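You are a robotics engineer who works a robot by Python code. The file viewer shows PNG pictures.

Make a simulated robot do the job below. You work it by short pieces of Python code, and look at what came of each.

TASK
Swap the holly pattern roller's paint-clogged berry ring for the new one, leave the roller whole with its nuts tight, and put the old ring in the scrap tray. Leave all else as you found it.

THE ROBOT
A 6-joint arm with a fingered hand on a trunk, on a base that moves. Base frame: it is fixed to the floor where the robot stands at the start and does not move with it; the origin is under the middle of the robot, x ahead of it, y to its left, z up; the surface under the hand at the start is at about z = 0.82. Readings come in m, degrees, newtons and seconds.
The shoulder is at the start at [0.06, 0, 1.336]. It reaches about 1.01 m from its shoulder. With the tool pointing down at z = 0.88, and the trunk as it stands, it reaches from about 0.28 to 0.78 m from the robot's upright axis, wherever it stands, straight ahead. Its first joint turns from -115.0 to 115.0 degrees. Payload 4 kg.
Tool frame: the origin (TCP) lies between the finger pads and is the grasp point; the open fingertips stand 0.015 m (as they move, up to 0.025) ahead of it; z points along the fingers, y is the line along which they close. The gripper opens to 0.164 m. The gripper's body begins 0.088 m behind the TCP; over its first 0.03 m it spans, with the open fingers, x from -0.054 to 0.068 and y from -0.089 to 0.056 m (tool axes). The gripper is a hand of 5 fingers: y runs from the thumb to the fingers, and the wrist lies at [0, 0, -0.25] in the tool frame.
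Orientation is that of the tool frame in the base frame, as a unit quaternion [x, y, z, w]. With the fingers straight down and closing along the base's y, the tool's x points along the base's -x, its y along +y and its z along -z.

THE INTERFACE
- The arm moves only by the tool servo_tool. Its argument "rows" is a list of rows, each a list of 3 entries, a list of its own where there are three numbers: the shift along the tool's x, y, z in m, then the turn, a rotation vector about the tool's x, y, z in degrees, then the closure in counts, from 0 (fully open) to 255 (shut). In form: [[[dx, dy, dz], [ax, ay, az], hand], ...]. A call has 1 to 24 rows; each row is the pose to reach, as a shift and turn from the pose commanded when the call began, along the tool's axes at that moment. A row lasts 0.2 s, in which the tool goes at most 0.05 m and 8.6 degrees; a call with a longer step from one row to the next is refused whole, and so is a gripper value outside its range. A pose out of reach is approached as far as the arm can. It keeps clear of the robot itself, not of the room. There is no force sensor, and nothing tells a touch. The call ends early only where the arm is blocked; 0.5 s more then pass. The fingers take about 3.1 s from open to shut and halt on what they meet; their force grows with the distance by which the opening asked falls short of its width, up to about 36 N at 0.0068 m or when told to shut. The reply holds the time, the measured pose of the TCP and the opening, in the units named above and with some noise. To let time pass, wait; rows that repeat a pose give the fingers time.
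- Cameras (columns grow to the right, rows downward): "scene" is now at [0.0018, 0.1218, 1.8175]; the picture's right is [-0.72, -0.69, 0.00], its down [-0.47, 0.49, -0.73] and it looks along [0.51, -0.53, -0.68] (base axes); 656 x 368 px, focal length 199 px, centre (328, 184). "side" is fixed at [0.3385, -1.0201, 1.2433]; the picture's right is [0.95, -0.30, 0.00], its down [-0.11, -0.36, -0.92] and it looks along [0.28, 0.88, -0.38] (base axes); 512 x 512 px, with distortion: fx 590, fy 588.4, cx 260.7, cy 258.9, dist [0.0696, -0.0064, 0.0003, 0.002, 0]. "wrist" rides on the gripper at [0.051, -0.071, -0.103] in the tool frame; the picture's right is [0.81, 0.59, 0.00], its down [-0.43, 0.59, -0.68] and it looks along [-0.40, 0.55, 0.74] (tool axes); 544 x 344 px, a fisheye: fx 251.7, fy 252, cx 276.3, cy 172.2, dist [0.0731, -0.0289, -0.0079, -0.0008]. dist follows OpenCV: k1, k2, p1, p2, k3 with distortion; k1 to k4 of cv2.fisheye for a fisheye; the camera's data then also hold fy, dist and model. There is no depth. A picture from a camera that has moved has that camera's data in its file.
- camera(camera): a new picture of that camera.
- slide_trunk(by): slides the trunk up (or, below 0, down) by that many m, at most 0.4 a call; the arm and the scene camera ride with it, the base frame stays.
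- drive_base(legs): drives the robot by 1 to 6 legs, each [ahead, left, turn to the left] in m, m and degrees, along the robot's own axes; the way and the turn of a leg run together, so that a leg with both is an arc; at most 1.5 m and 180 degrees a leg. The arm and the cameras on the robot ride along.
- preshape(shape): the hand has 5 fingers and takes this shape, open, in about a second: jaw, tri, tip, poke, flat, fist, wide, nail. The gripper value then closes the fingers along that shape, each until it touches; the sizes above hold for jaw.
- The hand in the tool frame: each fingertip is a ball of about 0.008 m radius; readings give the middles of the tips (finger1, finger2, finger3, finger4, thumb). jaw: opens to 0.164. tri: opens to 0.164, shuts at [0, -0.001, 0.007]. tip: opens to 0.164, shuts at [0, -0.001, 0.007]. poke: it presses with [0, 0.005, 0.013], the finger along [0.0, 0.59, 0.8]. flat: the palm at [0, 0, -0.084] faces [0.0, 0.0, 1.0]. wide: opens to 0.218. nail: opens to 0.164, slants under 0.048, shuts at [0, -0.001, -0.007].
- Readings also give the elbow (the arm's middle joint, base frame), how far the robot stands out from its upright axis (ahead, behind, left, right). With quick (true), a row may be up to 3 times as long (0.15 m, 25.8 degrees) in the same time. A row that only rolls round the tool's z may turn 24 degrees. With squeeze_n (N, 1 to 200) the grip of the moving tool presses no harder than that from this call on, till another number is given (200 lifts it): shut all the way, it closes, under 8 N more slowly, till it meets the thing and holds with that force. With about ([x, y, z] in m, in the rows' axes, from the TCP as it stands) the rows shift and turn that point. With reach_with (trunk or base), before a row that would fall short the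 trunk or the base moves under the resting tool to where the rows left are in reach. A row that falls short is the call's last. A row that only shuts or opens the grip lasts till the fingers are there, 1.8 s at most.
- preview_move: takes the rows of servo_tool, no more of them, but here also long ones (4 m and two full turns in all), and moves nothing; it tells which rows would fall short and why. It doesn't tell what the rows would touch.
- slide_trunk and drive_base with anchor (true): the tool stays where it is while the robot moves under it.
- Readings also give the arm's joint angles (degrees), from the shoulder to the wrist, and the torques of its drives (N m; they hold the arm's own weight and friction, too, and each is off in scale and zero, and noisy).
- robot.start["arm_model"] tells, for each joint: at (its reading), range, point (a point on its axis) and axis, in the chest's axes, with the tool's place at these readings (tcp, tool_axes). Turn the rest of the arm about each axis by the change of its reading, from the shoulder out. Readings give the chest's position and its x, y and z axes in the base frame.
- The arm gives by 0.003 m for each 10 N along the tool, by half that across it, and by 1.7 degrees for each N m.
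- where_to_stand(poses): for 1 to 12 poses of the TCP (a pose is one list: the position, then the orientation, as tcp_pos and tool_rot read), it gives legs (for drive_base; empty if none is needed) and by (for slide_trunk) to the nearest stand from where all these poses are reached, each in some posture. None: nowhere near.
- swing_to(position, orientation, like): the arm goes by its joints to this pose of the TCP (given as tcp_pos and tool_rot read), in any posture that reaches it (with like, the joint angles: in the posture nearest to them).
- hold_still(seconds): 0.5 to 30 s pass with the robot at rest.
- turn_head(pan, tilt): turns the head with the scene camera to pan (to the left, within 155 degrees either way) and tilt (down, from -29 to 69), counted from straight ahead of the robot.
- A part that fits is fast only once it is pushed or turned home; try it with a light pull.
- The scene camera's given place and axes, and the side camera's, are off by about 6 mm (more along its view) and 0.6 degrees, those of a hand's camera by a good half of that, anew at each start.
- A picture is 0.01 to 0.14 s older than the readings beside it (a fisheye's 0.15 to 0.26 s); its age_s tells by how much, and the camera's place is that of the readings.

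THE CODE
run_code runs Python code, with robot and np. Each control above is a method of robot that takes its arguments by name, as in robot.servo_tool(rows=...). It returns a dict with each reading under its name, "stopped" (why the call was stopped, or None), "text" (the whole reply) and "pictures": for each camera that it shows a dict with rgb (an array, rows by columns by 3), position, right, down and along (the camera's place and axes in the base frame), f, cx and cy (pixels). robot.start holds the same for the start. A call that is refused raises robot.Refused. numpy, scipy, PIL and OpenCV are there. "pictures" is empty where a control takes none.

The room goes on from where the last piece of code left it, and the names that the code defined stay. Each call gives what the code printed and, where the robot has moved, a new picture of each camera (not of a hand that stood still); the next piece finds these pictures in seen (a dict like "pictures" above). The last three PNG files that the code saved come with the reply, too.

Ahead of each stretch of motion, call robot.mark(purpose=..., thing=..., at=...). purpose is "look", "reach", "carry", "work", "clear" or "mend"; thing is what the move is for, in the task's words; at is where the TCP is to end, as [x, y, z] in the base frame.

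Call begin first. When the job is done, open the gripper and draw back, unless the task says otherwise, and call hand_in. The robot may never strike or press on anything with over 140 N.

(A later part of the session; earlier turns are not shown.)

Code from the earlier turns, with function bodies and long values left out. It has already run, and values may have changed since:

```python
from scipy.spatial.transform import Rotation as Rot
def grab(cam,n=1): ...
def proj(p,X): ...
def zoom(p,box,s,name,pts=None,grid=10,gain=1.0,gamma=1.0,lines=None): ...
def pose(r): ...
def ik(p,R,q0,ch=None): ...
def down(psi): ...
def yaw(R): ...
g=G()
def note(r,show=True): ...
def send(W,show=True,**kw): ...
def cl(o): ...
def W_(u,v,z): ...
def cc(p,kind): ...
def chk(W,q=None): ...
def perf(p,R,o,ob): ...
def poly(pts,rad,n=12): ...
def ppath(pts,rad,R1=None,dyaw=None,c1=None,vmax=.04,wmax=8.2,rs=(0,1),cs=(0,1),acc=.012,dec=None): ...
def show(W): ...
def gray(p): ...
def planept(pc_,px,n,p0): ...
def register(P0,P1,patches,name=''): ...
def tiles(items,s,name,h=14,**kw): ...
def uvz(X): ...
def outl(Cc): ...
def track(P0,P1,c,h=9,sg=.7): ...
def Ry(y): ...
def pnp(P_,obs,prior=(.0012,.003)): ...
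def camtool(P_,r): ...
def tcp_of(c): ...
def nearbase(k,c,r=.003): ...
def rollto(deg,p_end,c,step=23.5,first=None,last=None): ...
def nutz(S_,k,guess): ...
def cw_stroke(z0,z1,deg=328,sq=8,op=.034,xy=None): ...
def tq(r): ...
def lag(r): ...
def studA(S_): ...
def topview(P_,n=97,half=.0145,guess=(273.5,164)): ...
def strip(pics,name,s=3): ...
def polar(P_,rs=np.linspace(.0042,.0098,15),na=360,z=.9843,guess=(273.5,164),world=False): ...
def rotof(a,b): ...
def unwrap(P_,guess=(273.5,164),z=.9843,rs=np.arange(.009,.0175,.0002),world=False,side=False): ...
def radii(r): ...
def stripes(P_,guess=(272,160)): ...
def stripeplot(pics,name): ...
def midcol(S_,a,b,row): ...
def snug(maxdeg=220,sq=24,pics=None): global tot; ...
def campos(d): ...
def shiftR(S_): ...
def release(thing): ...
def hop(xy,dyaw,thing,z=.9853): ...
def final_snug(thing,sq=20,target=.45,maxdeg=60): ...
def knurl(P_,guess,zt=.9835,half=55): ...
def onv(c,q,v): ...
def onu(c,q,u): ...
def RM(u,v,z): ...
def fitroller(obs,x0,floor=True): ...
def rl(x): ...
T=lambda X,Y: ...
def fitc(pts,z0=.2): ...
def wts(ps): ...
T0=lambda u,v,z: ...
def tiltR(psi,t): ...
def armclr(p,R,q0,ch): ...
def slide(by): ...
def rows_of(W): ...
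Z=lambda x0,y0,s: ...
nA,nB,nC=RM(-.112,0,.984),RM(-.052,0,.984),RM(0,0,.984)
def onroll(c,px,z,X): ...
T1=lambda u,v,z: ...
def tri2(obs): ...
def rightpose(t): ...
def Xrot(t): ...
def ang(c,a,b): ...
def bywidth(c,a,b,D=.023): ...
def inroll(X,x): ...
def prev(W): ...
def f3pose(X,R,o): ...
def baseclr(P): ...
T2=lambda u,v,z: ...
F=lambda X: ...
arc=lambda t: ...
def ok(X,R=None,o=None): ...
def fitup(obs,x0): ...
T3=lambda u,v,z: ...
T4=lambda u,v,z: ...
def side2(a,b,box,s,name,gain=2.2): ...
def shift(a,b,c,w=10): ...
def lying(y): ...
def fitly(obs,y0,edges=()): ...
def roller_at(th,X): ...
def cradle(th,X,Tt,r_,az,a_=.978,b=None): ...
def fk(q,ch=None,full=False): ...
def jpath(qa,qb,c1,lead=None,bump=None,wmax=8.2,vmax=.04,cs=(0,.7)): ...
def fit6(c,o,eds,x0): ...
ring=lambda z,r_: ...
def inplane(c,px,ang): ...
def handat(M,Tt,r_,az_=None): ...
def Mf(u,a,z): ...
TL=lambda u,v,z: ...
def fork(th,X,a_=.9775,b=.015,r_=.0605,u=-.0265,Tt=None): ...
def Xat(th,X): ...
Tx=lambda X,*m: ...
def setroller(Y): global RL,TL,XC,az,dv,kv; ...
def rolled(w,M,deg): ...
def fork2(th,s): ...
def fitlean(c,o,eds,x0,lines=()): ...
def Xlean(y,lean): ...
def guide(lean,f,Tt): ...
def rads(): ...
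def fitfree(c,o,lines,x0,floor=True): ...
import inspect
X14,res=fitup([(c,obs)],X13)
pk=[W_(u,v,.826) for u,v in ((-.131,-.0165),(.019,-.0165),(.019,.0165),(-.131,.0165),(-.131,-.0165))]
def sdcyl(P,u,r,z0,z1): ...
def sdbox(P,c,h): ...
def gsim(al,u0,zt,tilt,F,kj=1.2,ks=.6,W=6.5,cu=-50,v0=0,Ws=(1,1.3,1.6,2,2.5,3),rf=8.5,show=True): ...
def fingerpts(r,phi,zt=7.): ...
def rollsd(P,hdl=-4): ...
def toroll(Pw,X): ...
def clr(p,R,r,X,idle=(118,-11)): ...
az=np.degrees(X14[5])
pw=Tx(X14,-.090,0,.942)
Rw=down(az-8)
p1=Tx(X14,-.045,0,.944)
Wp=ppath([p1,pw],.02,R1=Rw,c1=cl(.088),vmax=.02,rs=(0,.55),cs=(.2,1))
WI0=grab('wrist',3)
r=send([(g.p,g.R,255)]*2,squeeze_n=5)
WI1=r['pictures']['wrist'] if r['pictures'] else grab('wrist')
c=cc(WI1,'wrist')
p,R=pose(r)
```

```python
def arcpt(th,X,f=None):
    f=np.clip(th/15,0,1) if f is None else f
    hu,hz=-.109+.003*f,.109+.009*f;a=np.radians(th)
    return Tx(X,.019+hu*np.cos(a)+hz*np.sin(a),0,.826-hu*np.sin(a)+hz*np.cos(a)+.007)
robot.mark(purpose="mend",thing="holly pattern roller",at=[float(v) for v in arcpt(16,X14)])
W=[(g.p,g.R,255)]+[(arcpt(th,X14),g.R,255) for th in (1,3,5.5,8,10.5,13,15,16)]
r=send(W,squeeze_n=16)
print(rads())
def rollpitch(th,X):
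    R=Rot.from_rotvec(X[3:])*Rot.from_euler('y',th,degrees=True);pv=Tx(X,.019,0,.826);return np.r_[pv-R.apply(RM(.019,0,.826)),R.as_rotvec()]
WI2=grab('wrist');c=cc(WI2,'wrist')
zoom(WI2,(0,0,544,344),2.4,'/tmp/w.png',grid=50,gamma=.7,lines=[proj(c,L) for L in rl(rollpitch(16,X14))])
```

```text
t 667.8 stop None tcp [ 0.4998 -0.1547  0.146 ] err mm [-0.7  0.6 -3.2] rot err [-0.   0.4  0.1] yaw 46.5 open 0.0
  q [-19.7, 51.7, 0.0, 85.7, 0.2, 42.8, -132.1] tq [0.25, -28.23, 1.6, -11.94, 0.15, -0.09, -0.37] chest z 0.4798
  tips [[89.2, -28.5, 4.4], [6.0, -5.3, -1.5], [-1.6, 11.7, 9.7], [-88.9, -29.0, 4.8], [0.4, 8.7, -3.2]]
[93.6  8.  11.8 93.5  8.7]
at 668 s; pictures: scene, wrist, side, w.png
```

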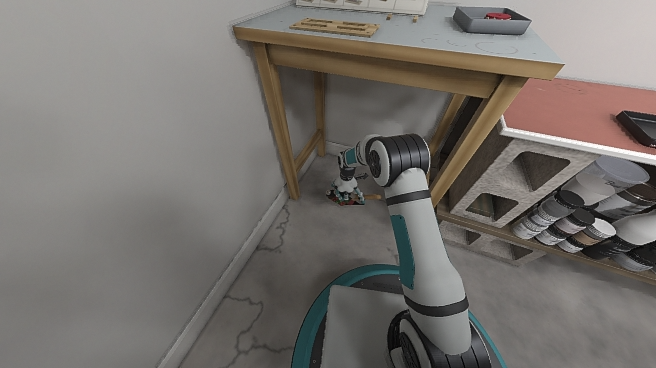

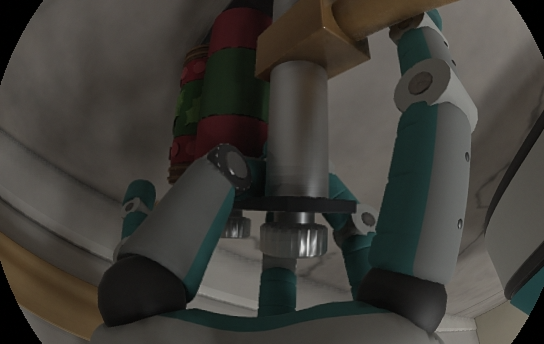

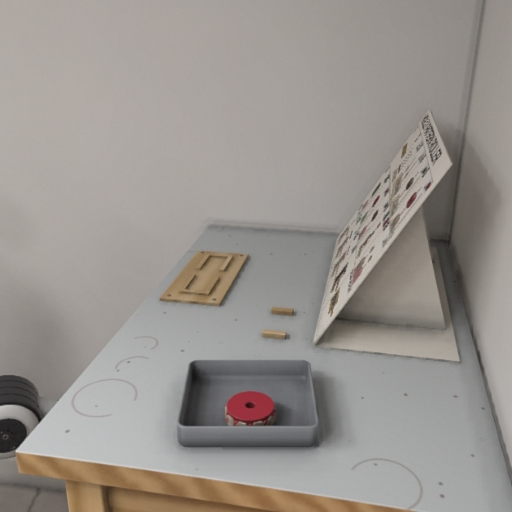

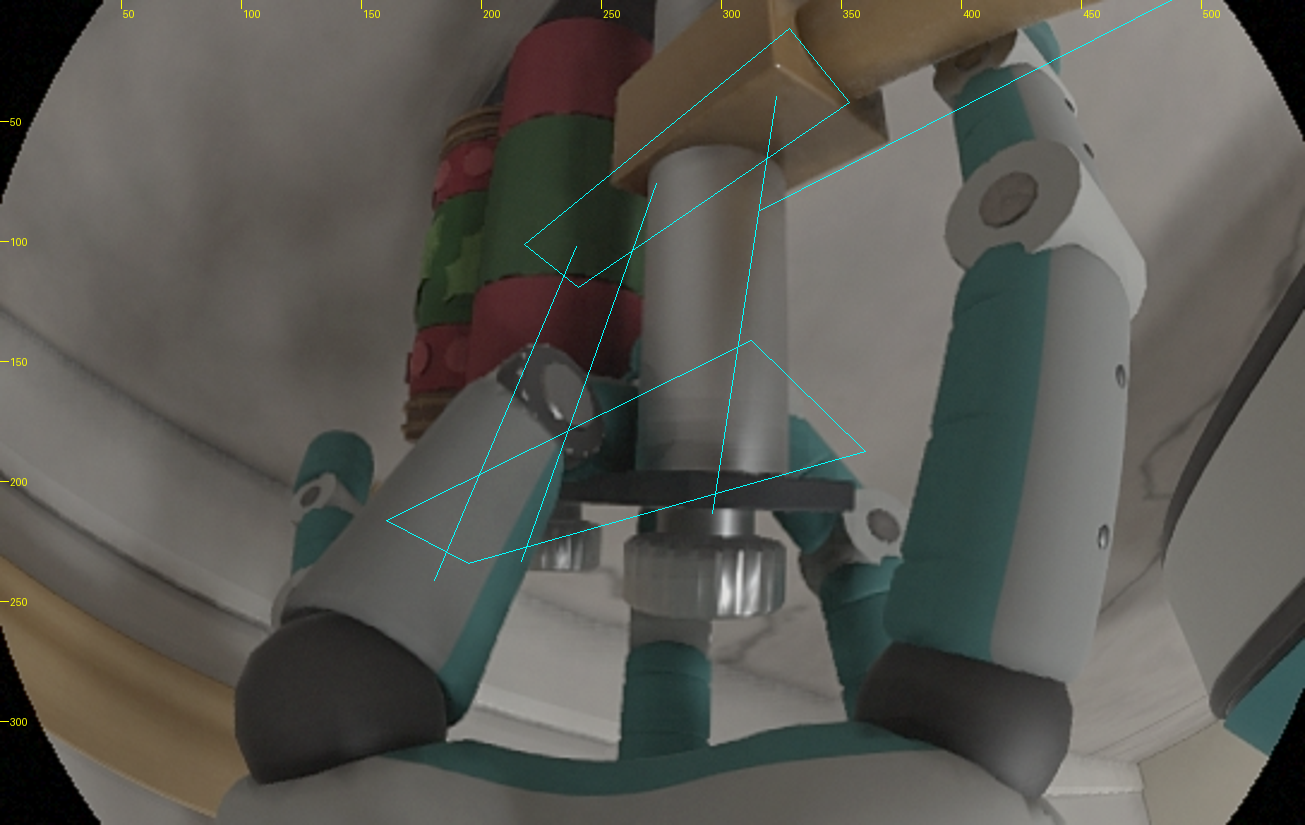

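```python
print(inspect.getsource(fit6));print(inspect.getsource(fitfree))
c0_=cc(WI0,'wrist');z=Z(0,0,2.4)
for px in ((777,147),(840,226),(640,258),(760,123),(640,222)):
    print(px,onroll(c0_,z(*px),.909,X14),onroll(c0_,z(*px),.887,X14))
SI2=grab('scene',3);WI2=grab('wrist',2)
zoom(WI2,(150,0,450,280),4,'/tmp/w.png',grid=20,gamma=.6)
zoom(SI2,(310,165,400,220),13,'/tmp/s.png',grid=10,gamma=.7,lines=[proj(cc(SI2,'scene'),L) for L in rl(rollpitch(16,X14))])
r=robot.camera(camera='side');print(r['time_s'],r['fingertips'],r['joint torques'])
```

```text
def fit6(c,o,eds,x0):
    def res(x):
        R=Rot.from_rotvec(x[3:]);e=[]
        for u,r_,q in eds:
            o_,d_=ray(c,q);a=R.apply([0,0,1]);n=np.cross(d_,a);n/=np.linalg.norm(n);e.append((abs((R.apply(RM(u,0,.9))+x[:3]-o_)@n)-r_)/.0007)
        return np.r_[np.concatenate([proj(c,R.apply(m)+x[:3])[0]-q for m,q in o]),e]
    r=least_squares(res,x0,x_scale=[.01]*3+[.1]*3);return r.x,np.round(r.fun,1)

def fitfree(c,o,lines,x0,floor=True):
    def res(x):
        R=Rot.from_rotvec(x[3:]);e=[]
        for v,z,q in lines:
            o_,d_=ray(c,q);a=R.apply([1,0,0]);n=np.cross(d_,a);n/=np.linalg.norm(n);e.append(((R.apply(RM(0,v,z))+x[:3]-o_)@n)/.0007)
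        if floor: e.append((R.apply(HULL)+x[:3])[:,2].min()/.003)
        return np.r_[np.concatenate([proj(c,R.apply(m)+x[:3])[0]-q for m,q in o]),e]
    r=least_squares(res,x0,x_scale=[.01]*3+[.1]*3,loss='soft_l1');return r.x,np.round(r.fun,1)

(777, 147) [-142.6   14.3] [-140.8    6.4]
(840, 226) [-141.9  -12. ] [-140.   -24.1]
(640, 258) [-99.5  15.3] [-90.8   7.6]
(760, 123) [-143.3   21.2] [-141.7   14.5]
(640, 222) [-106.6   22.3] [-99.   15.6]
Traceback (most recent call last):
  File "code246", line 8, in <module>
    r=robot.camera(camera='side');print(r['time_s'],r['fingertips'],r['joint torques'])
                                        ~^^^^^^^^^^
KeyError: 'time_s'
at 671 s; pictures: w.png, s.png
```

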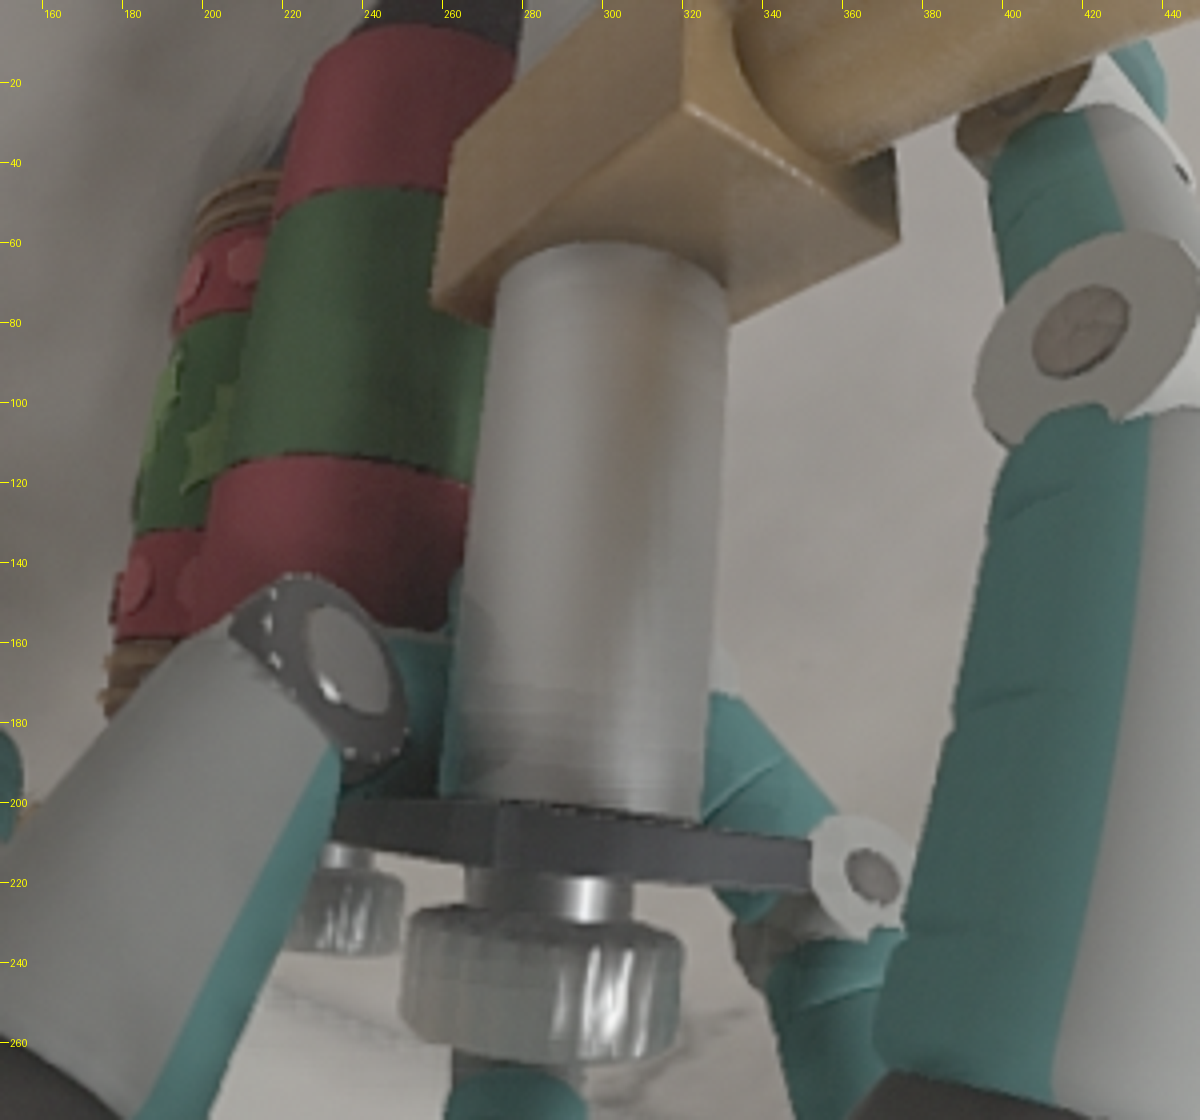

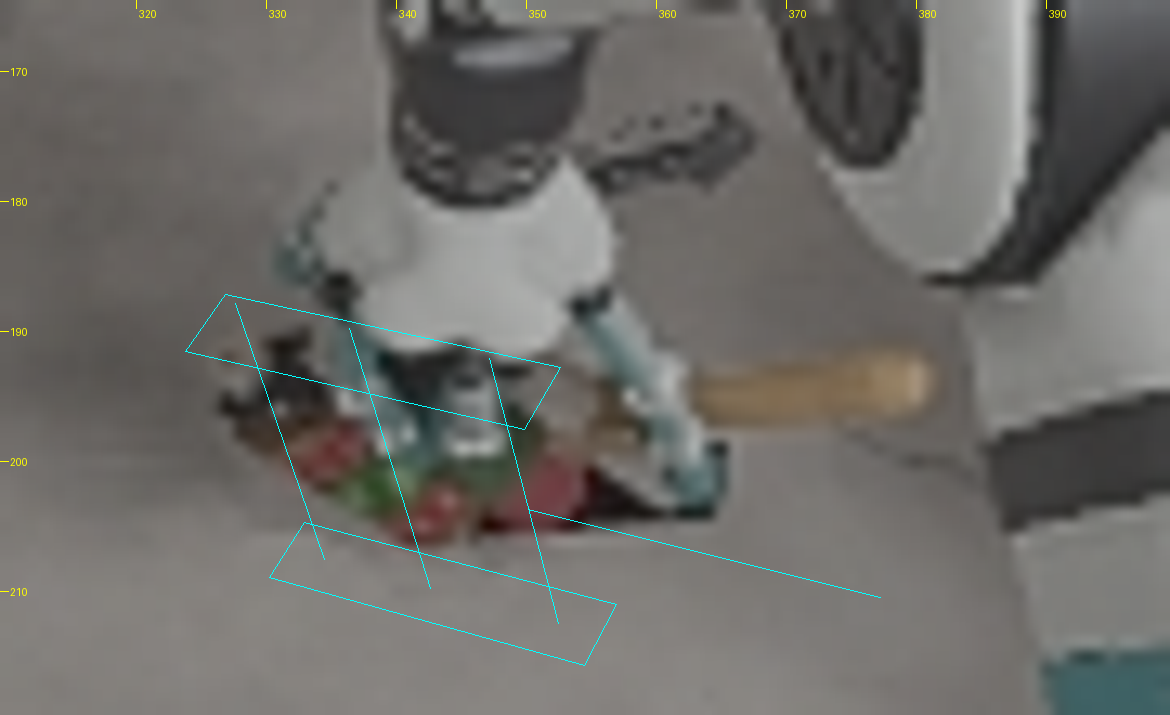

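```python
z=Z(150,0,4);c=cc(WI2,'wrist')
o=[(RM(-.131,-.0165,.964),z(811,841)),(RM(-.131,-.0165,.968),z(811,888)),(RM(-.131,.0165,.964),z(497,800)),(RM(-.131,.0165,.968),z(495,865)),(nA,z(540,1035)),(nB,z(345,948))]
eds=[(-.112,.0125,z(*q)) for q in ((470,520),(442,780),(728,320),(702,800))]+[(-.052,.0225,z(*q)) for q in ((280,205),(205,490))]+[(0,.0267,z(*q)) for q in ((175,320),(115,620))]
X15,res=fit6(c,o,eds,rollpitch(35,X14));print(res)
def eul(X): return np.round(Rot.from_rotvec(X[3:]).as_euler('ZYX',degrees=True),1)
def corners(X): return np.round([Tx(X,u,v,.826) for u,v in ((.019,-.0165),(.019,.0165),(-.131,-.0165),(-.131,.0165))],4)
print(eul(X15));print(corners(X15));print('com',Tx(X15,-.05,0,.897),'tcp',pose(g.r)[0]);p,R=pose(g.r);print(np.round(toroll(p+R.apply(np.array(g.r['fingertips'])),X15),1))
zoom(WI2,(150,0,450,280),4,'/tmp/w.png',grid=20,gamma=.6,lines=[proj(c,L) for L in rl(X15)])
zoom(SI2,(310,165,400,220),13,'/tmp/s.png',grid=10,gamma=.7,lines=[proj(cc(SI2,'scene'),L) for L in rl(X15)])
```

```text
[ 2.5 -0.5  1.8 -1.1  1.5  2.4  0.9  0.3 -1.1 -1.2 -6.1 -0.8 -2.8 -2.3  3.2  2.1 -1.6  3.4  1.3  2.9]
[ 62.8  35.  -18.1]
[[ 0.5345 -0.157  -0.0002]
 [ 0.5651 -0.1662  0.0083]
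 [ 0.4782 -0.2663  0.0859]
 [ 0.5088 -0.2754  0.0943]]
com [ 0.522  -0.1673  0.0989] tcp [ 0.4998 -0.1547  0.146 ]
[[-150.5  -27.5  887.2]
 [ -82.9   -9.7  938.4]
 [ -66.7  -23.9  940.7]
 [  -9.8   50.5  963.7]
 [ -76.3  -18.9  948.5]]
at 671 s; pictures: w.png, s.png
```

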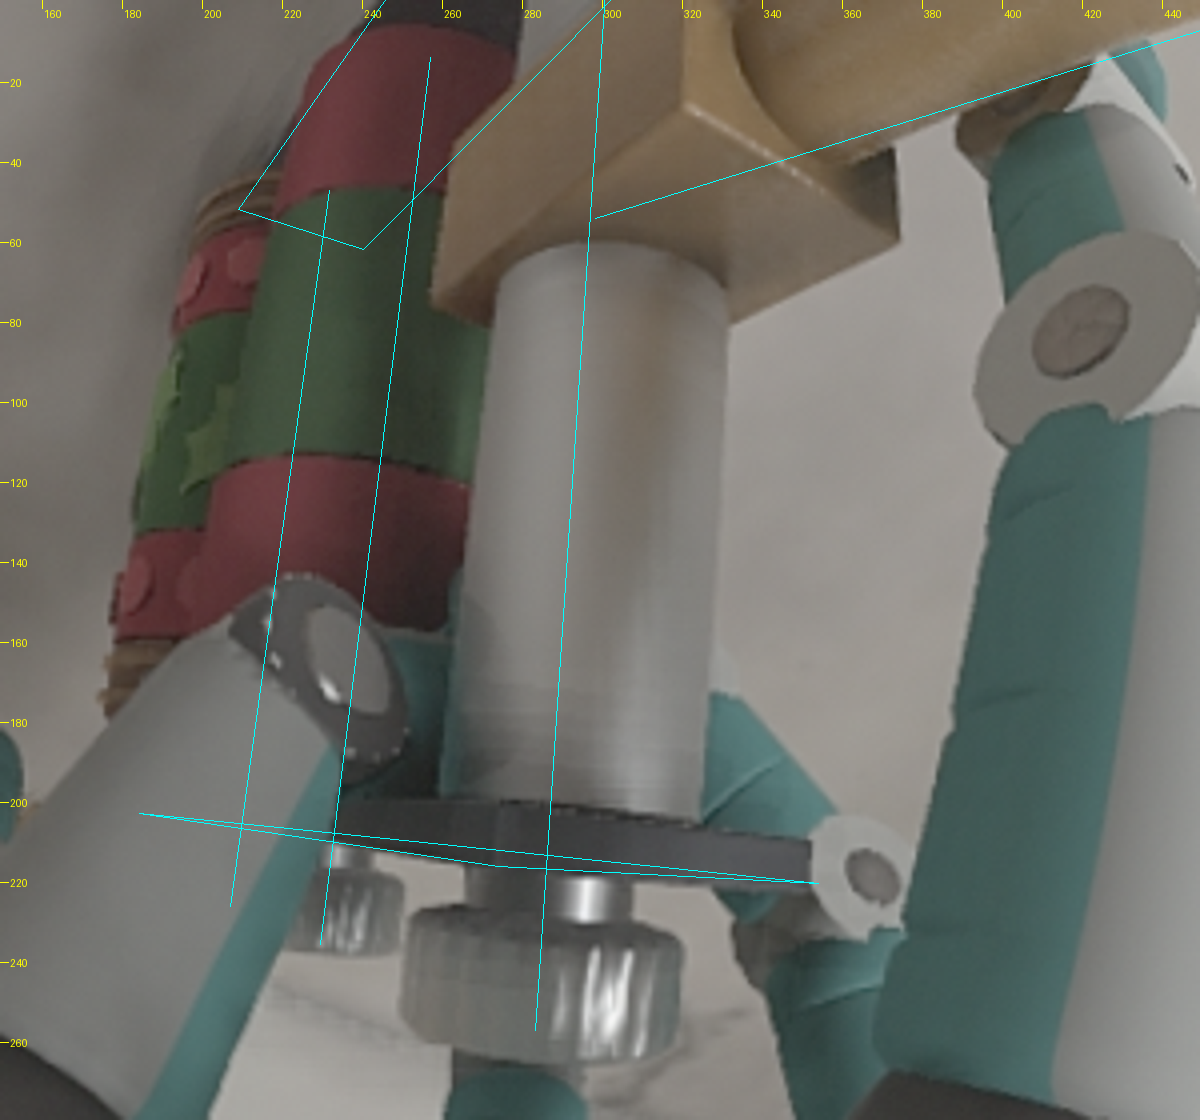

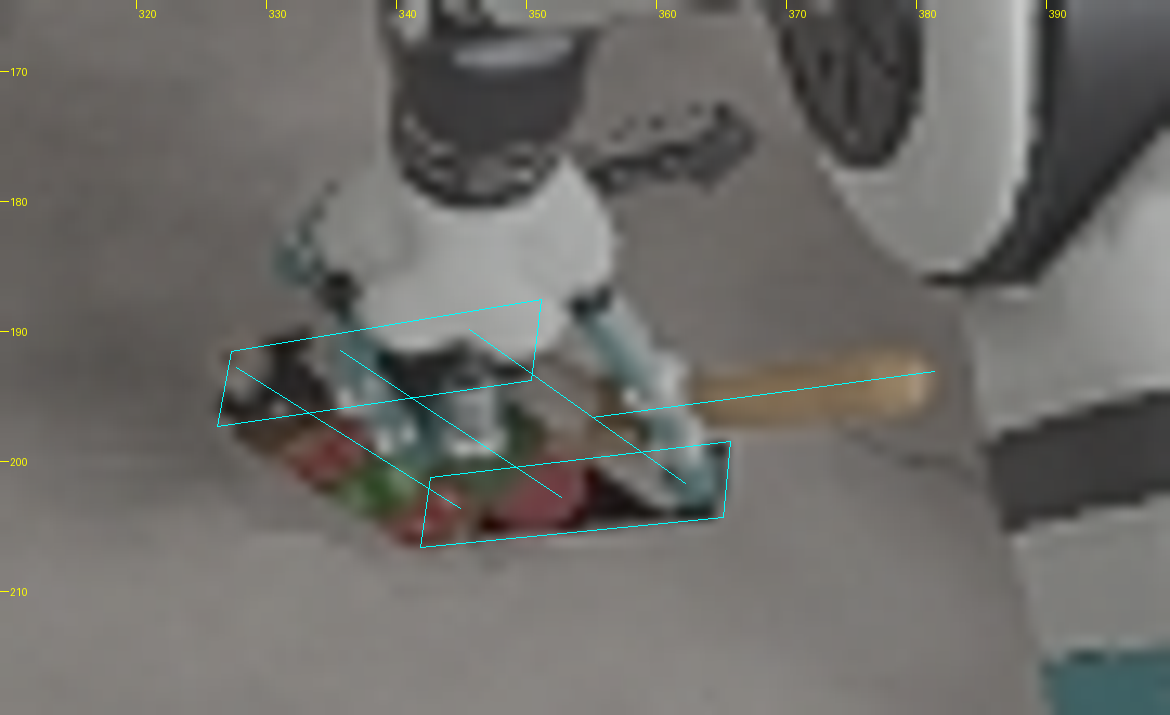

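```python
p0=g.p.copy();robot.mark(purpose="mend",thing="holly pattern roller",at=[float(v) for v in p0+[0,0,.022]])
r=send([(p0+[0,0,d],g.R,255) for d in (.002,.006,.011,.016,.020,.022)])
WI3=grab('wrist')
r=robot.hold_still(seconds=4);note(r)
WI4=grab('wrist');SI4=grab('scene',2)
zoom(WI3,(150,0,450,280),3.4,'/tmp/w0.png',grid=20,gamma=.6)
zoom(WI4,(150,0,450,280),4,'/tmp/w.png',grid=20,gamma=.6)
zoom(SI4,(310,160,400,215),13,'/tmp/s.png',grid=10,gamma=.7)
```

```text
t 672.9 stop None tcp [ 0.5003 -0.1545  0.1683] err mm [-0.2  0.8 -2.9] rot err [0.3 0.2 0. ] yaw 46.4 open 0.0
  q [-19.6, 49.1, 0.0, 86.5, 0.4, 44.4, -132.3] tq [0.29, -28.52, 1.97, -12.38, 0.06, -0.09, -0.37] chest z 0.4799
  tips [[89.2, -28.5, 4.4], [7.1, -5.1, -0.8], [-2.8, 12.8, 8.6], [-88.9, -29.0, 4.8], [0.4, 8.7, -3.2]]
t 676.9 stop None tcp [ 0.5008 -0.1554  0.1671] err mm [ 0.3 -0.1 -4.1] rot err [0.1 0.3 0. ] yaw 46.4 open 0.0
  q [-19.6, 49.3, 0.0, 86.4, 0.4, 44.4, -132.3] tq [1.23, -29.73, 1.17, -13.65, 0.07, 0.01, -0.25] chest z 0.4798
  tips [[89.2, -28.5, 4.4], [6.8, -4.6, -0.4], [-1.6, 11.6, 8.5], [-88.9, -29.0, 4.8], [0.4, 8.7, -3.2]]
at 677 s; pictures: scene, wrist, side, w0.png, w.png, s.png
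```

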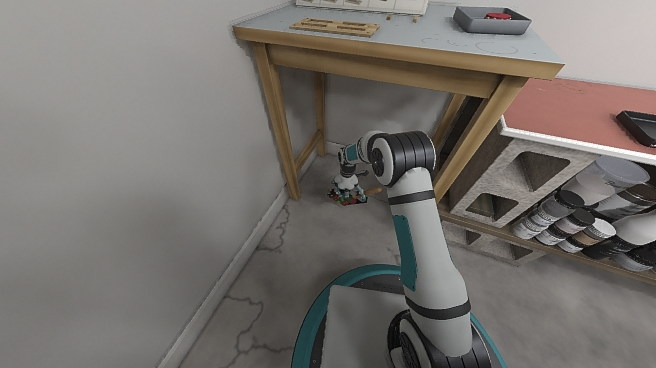

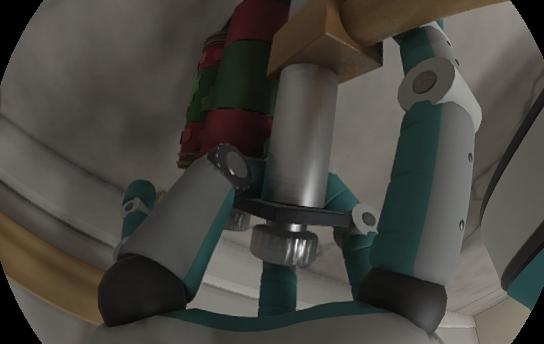

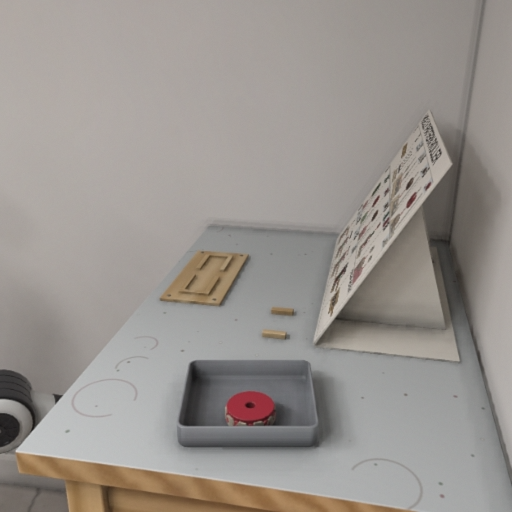

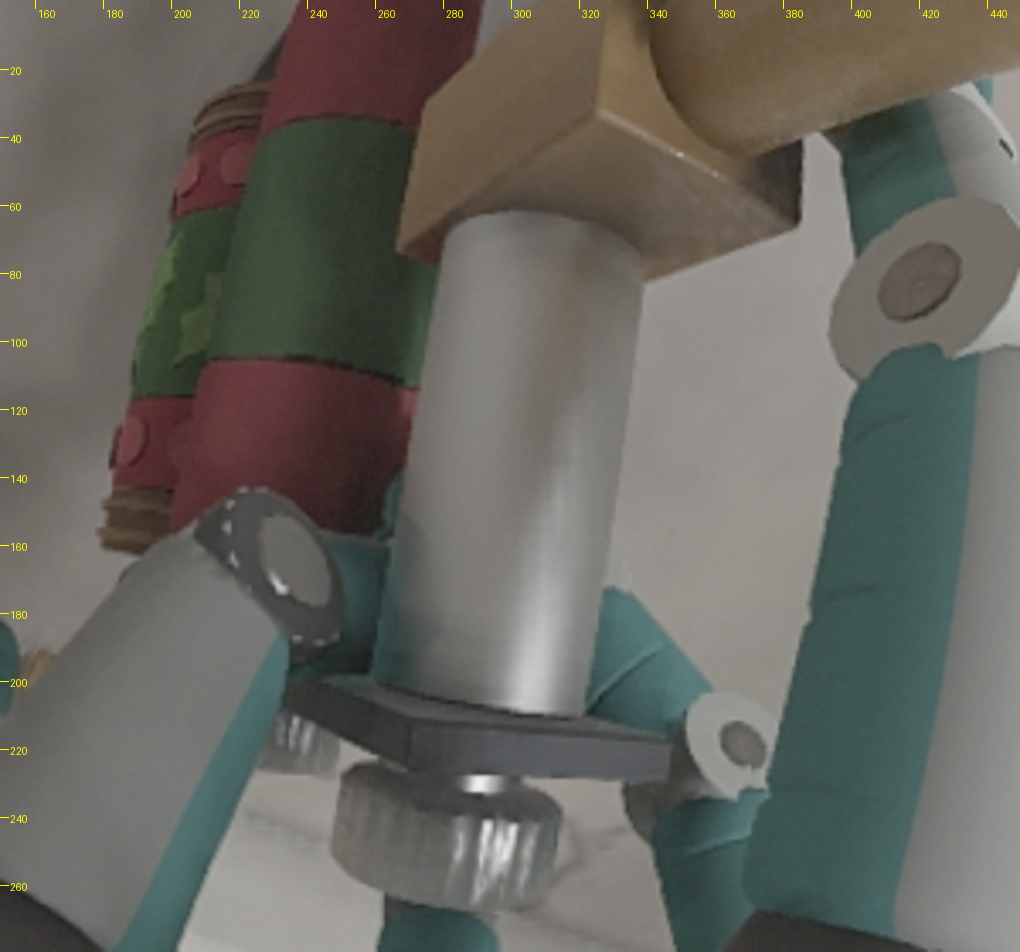

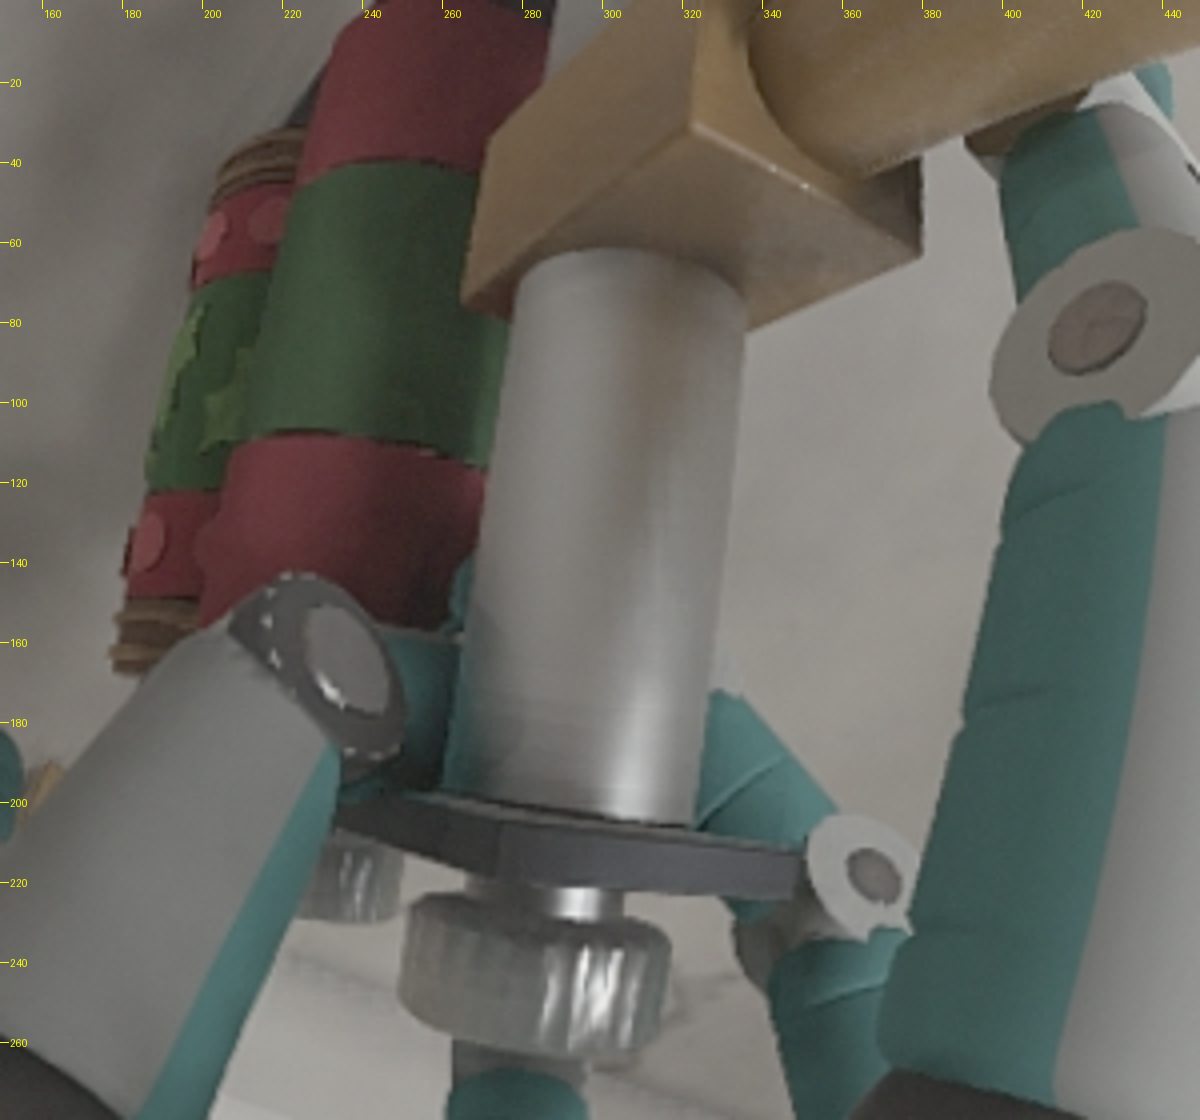

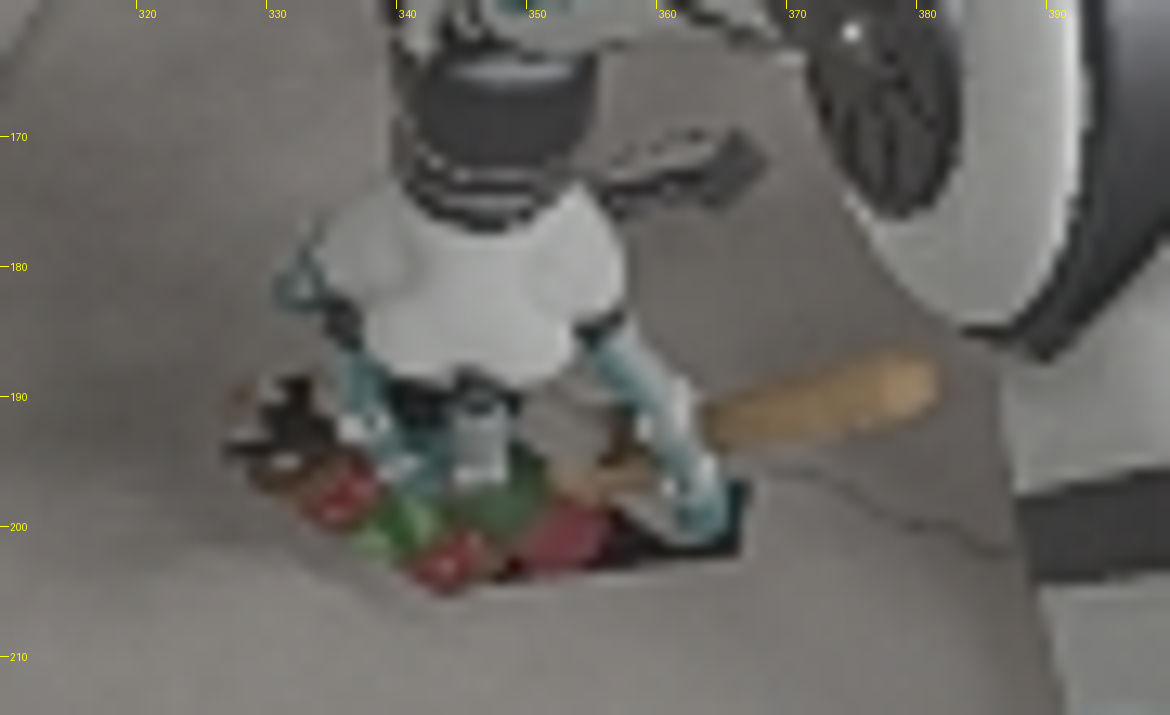

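```python
z=Z(150,0,4);c=cc(WI4,'wrist')
o=[(RM(-.131,-.0165,.964),z(800,848)),(RM(-.131,-.0165,.968),z(797,898)),(RM(-.131,.0165,.964),z(500,820)),(RM(-.131,.0165,.968),z(498,880)),(nA,z(530,1030)),(nB,z(348,908))]
eds=[(-.112,.0125,z(*q)) for q in ((487,480),(447,760),(745,350),(700,790))]+[(-.052,.0225,z(*q)) for q in ((300,170),(215,490))]+[(0,.0267,z(*q)) for q in ((190,295),(125,560))]
X16,res=fit6(c,o,eds,X15+[0,0,.02,0,0,0]);print(res,eul(X16));print(corners(X16))
print('now uv',uvz(g.p))
Wa_=ppath([W_(-.15,-.17,.23),W_(-.18,-.25,.37)],.08,R1=down(38),vmax=.035,acc=.007,dec=.006)
Q=chk(Wa_);print(prev(Wa_))
ch=np.array(g.r['chest position']);q=np.array(g.r['joint angles'],float)
print([round(armclr(p,R,q,ch)[3],3) for p,R,_ in Wa_[::3]+Wa_[-1:]])
for by in (.62,.68,.74,.80):
    for P,R in ((W_(-.18,-.25,.37+by),down(38)),(W_(.019,-.04,1.03),down(34)),(W_(.019,0,.985),down(34)),(W_(-.09,0,.94),down(52)),(W_(-.09,0,1.06),down(52))):
        q2,e=ik(P,R,Q[-1],ch+[0,0,by]);print(by,np.round(q2),np.round(e,4) if np.ndim(e)==0 else np.round(np.abs(e).max(),4))
```

```text
[ 2.6  1.   2.  -0.8  1.5  2.1  0.3  0.4 -0.6 -3.1 -6.6 -0.2 -2.6 -2.1  2.8  2.1 -1.4  3.   0.3  3.8] [ 60.5  39.2 -19.6]
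[[ 0.5314 -0.1688  0.018 ]
 [ 0.5619 -0.178   0.0266]
 [ 0.4741 -0.27    0.1127]
 [ 0.5046 -0.2792  0.1213]]
now uv [-127.1   -9.2  171.2]
rows 15 q min [ -33.    0.    0.   87.    0.   38. -132.] max [ -20.   49.    0.  127.    0.   53. -110.] end [ -33.    0.    0.  127.    0.   53. -110.]
every row is in reach
fingertips at the last pose, as now bent (base frame): [[0.211, -0.16, 0.364], [0.262, -0.09, 0.37], [0.258, -0.072, 0.36], [0.352, -0.051, 0.364], [0.258, -0.075, 0.372]]
[np.float64(0.15), np.float64(0.158), np.float64(0.189), np.float64(0.199), np.float64(0.192), np.float64(0.192)]
0.62 [ -33.    0.    0.  127.    0.   53. -110.] 0.0
0.62 [ -31.   44.    0.   59.    0.   78. -108.] 0.0
0.62 [ -29.   52.    0.   52.    0.   77. -110.] 0.0
0.62 [ -22.   40.    0.   78.    0.   62. -135.] 0.0
0.62 [ -22.   34.    0.   70.    0.   76. -135.] 0.0
0.68 [ -33.    0.    0.  127.    0.   53. -110.] 0.0
0.68 [ -31.   46.    0.   64.    0.   71. -108.] 0.0
0.68 [ -29.   54.    0.   55.    0.   70. -110.] 0.0
0.68 [ -22.   45.    0.   79.    0.   56. -135.] 0.0
0.68 [ -22.   37.    0.   75.    0.   69. -135.] 0.0
0.74 [ -33.    0.    0.  127.    0.   53. -110.] 0.0
0.74 [ -31.   49.    0.   66.    0.   64. -108.] 0.0
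0.74 [ -29.   58.    0.   57.    0.   65. -110.] 0.0
0.74 [ -22.   50.    0.   79.    0.   51. -135.] 0.0
0.74 [ -22.   40.    0.   78.    0.   62. -135.] 0.0
0.8 [ -33.    0.    0.  127.    0.   53. -110.] 0.0
0.8 [ -31.   54.    0.   67.    0.   59. -108.] 0.0
0.8 [ -29.   63.    0.   56.    0.   60. -110.] 0.0
0.8 [ -22.   56.    0.   78.    0.   46. -135.] 0.0
0.8 [ -22.   45.    0.   79.    0.   56. -135.] 0.0
at 680 s; pictures: scene, wrist, side
```

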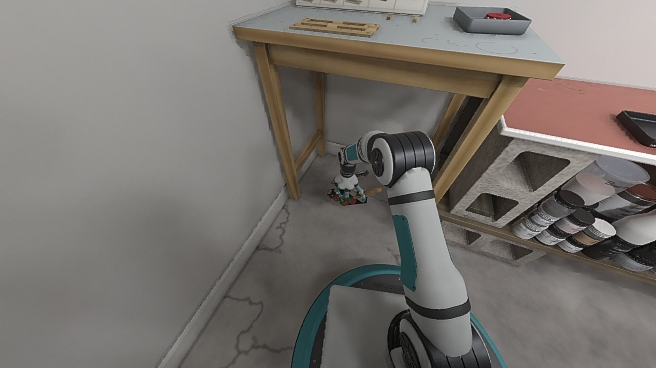

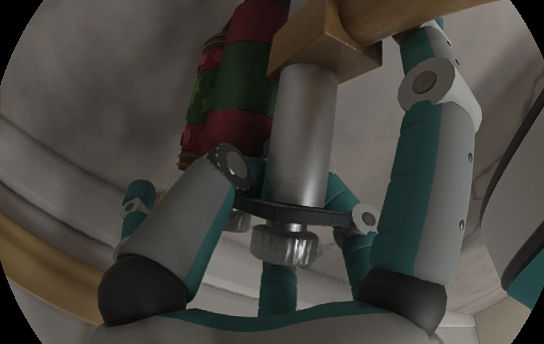

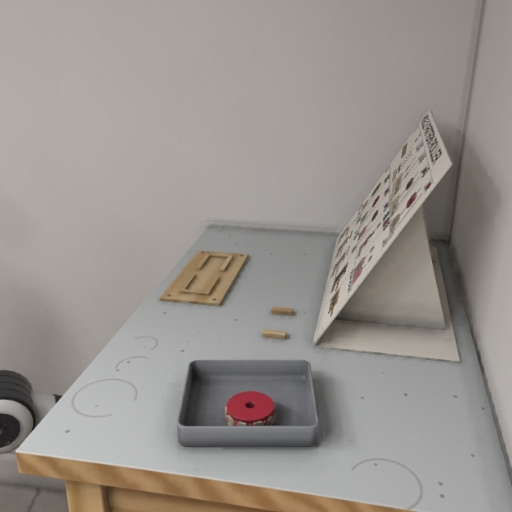

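```python
robot.mark(purpose="mend",thing="holly pattern roller",at=[float(v) for v in Wa_[-1][0]])
r=send(Wa_)
WI5=grab('wrist');zoom(WI5,(150,0,450,280),3.4,'/tmp/w.png',grid=20,gamma=.6)
```

```text
t 683.4 stop None tcp [ 0.2641 -0.0823  0.3694] err mm [-0.7  0.4 -0.6] rot err [0.4 0.3 0.2] yaw 38.2 open 0.0
  q [-33.2, 0.1, 0.0, 127.0, 0.5, 53.1, -110.5] tq [0.57, -14.33, 1.63, -14.0, -0.21, 0.11, -0.34] chest z 0.4798
  tips [[89.2, -28.5, 4.4], [6.8, -4.6, -0.4], [-2.0, 12.9, 8.8], [-88.9, -29.0, 4.8], [0.4, 8.7, -3.2]]
at 683 s; pictures: scene, wrist, side, w.png
```

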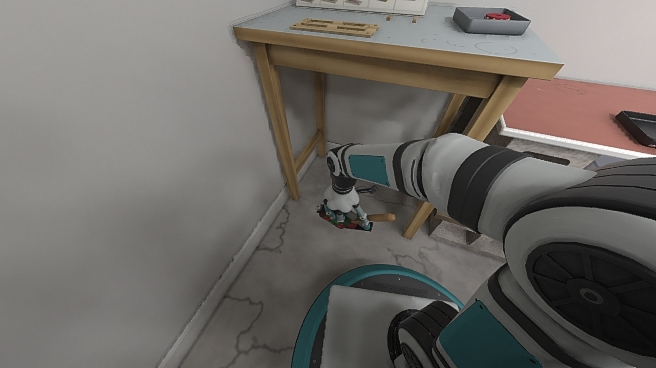

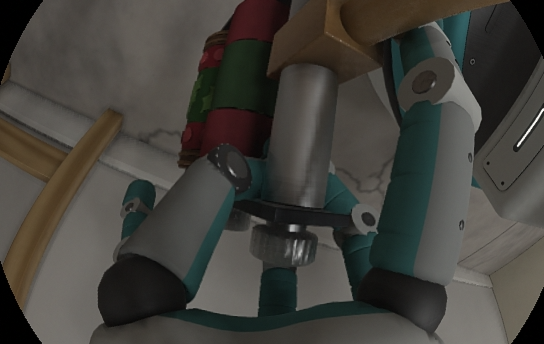

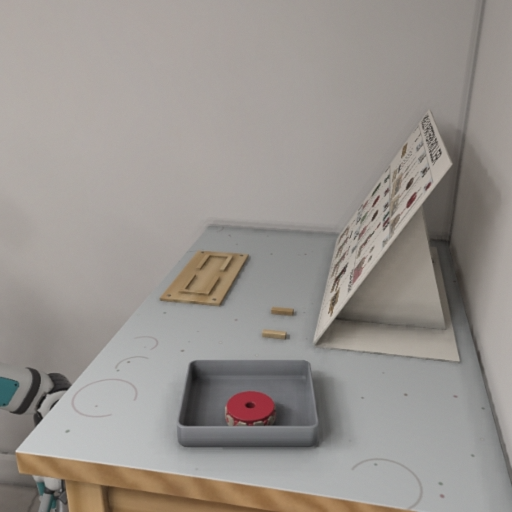

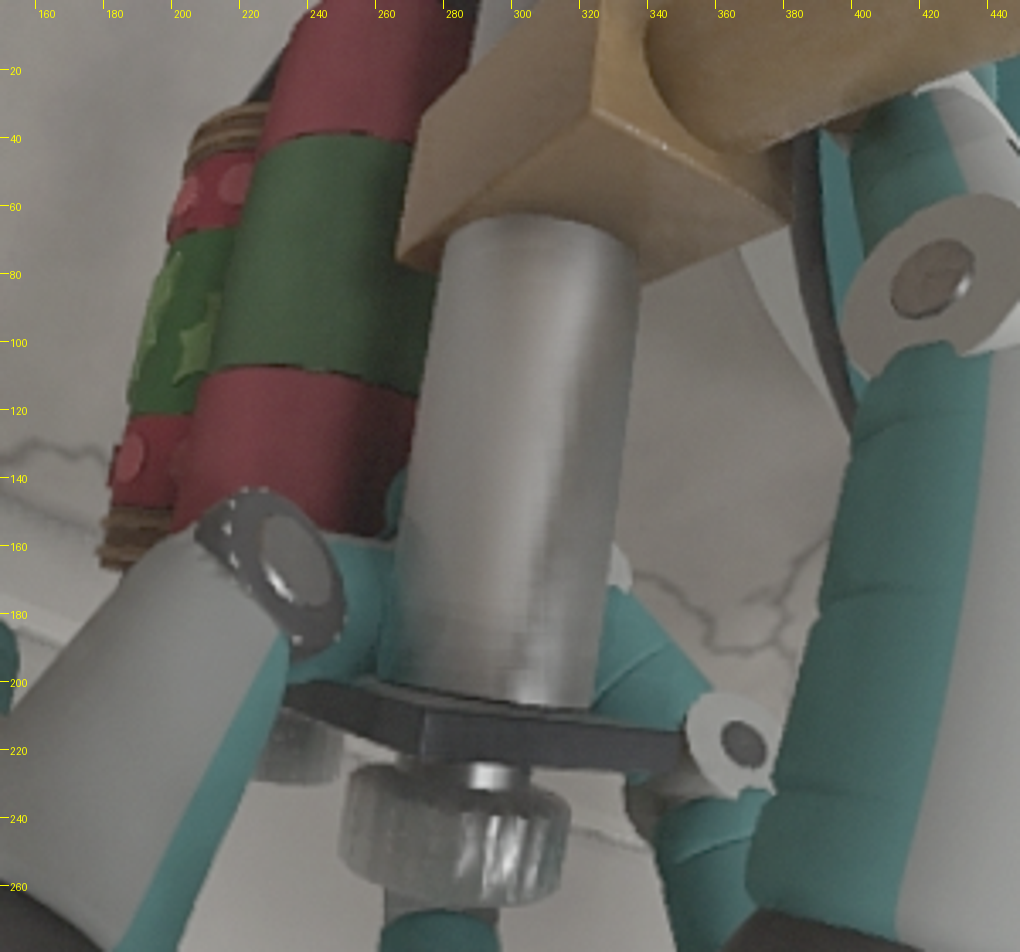

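```python
robot.mark(purpose="mend",thing="holly pattern roller",at=[float(v) for v in g.p+[0,0,.70]])
r=slide(.35)
t=np.array(r['fingertips'])
if t[4,1]>.003 and not r['stopped']: r=slide(.35)
WI6=grab('wrist');zoom(WI6,(150,0,450,280),3.4,'/tmp/w.png',grid=20,gamma=.6)
```

```text
t 688.3 stop None tcp [ 0.265  -0.0823  0.721 ] err mm [0.2 0.4 1. ] rot err [0.  0.3 0.2] yaw 38.2 open 0.0
  q [-33.4, -0.2, 0.0, 127.0, 0.1, 53.3, -110.1] tq [0.83, -13.63, 1.76, -14.52, -0.14, -0.09, -0.37] chest z 0.8299
  tips [[89.2, -28.5, 4.4], [6.1, -5.2, 0.2], [-1.5, 12.1, 8.8], [-88.9, -29.0, 4.8], [0.4, 8.7, -3.2]]
t 693.0 stop None tcp [ 0.2651 -0.0826  1.0703] err mm [0.3 0.1 0.3] rot err [0.1 0.1 0.2] yaw 38.2 open 0.0
  q [-33.3, -0.3, 0.0, 127.1, 0.2, 53.3, -110.3] tq [0.86, -13.77, 1.8, -14.71, 0.05, -0.07, -0.35] chest z 1.1798
  tips [[89.2, -28.5, 4.4], [6.3, -4.8, -1.3], [-1.5, 12.1, 8.8], [-88.9, -29.0, 4.8], [0.4, 8.7, -3.2]]
at 693 s; pictures: scene, wrist, side, w.png
```

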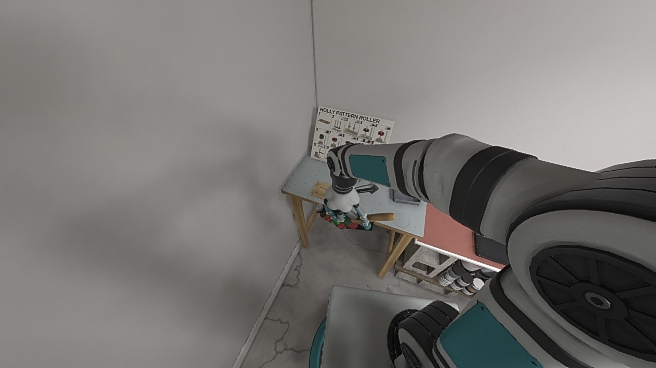

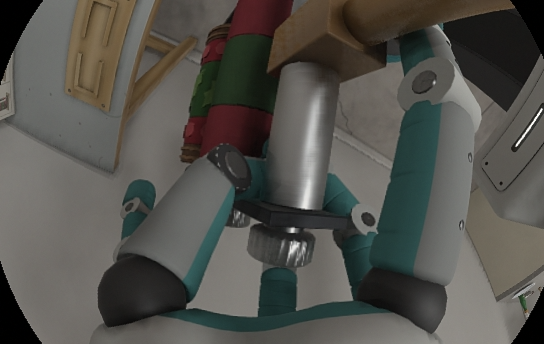

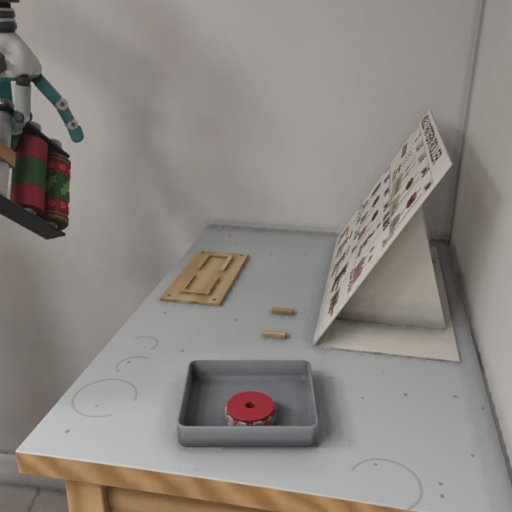

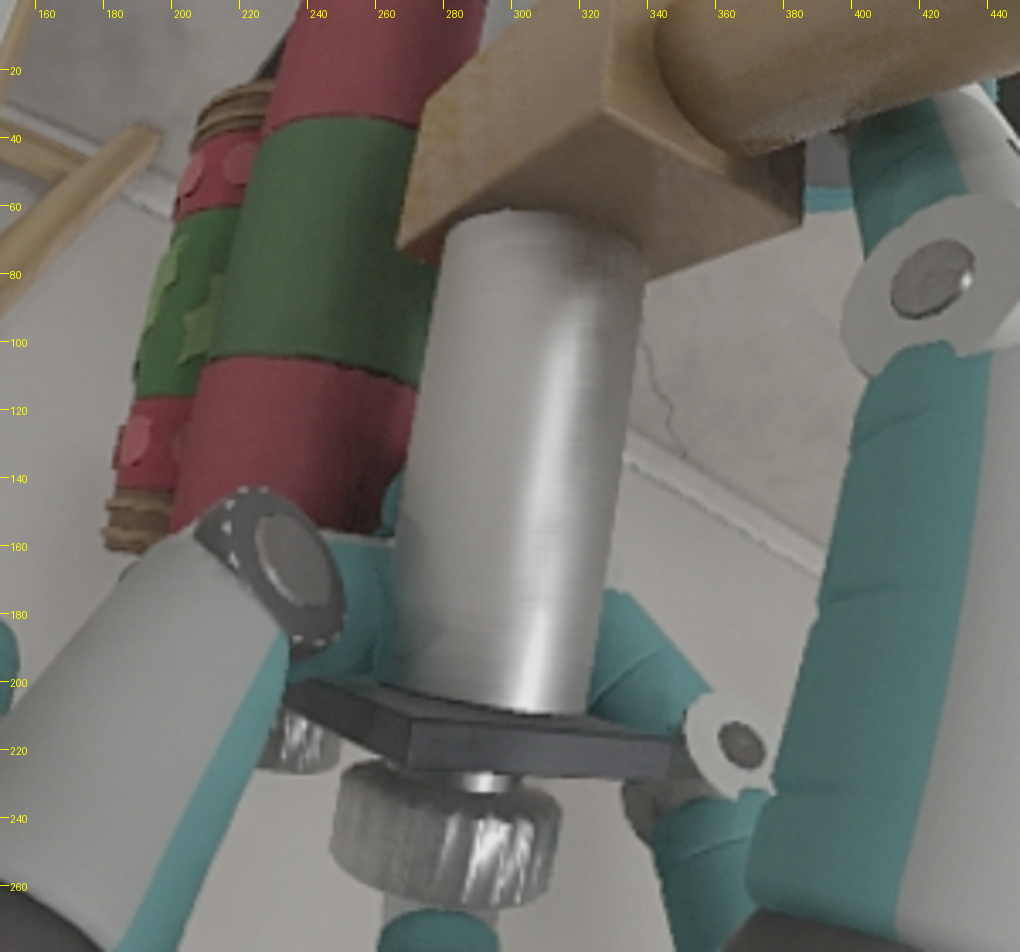

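```python
tgt=W_(.012,-.049,1.003)
Wb_=ppath([W_(-.03,-.09,1.055),tgt],.06,R1=down(34),vmax=.035,acc=.007,dec=.003)
chk(Wb_)
robot.mark(purpose="mend",thing="holly pattern roller",at=[float(v) for v in tgt])
r=send(Wb_)
WI7=grab('wrist');SI7=grab('side');CI7=grab('scene')
zoom(WI7,(0,0,544,344),2.4,'/tmp/w.png',grid=50,gamma=.7,lines=[proj(cc(WI7,'wrist'),pk)])
zoom(SI7,(120,110,300,310),5.5,'/tmp/s.png',grid=10,gamma=.8,lines=[proj(cc(SI7,'side'),pk)])
zoom(CI7,(280,130,390,220),11,'/tmp/c.png',grid=10,gamma=.8,lines=[proj(cc(CI7,'scene'),pk)])
```

```text
rows 17 q min [ -33.    1.    0.   70.    0.   53. -110.] max [ -32.   46.    0.  126.    0.   64. -108.] end [ -32.   46.    0.   70.    0.   64. -108.]
t 696.9 stop None tcp [ 0.5368 -0.0136  1.0052] err mm [2.5 1.  2.2] rot err [0.1 0.  0.4] yaw 34.4 open 0.0
  q [-31.7, 45.4, 0.0, 70.4, 0.1, 63.9, -107.8] tq [0.8, -30.77, 1.54, -16.07, -0.1, -0.24, -0.37] chest z 1.1786
  tips [[90.0, -28.7, 5.1], [6.2, -5.2, 0.5], [-2.8, 13.1, 9.0], [-88.9, -29.0, 4.8], [0.4, 8.7, -3.2]]
at 697 s; pictures: scene, wrist, side, w.png, s.png, c.png
```

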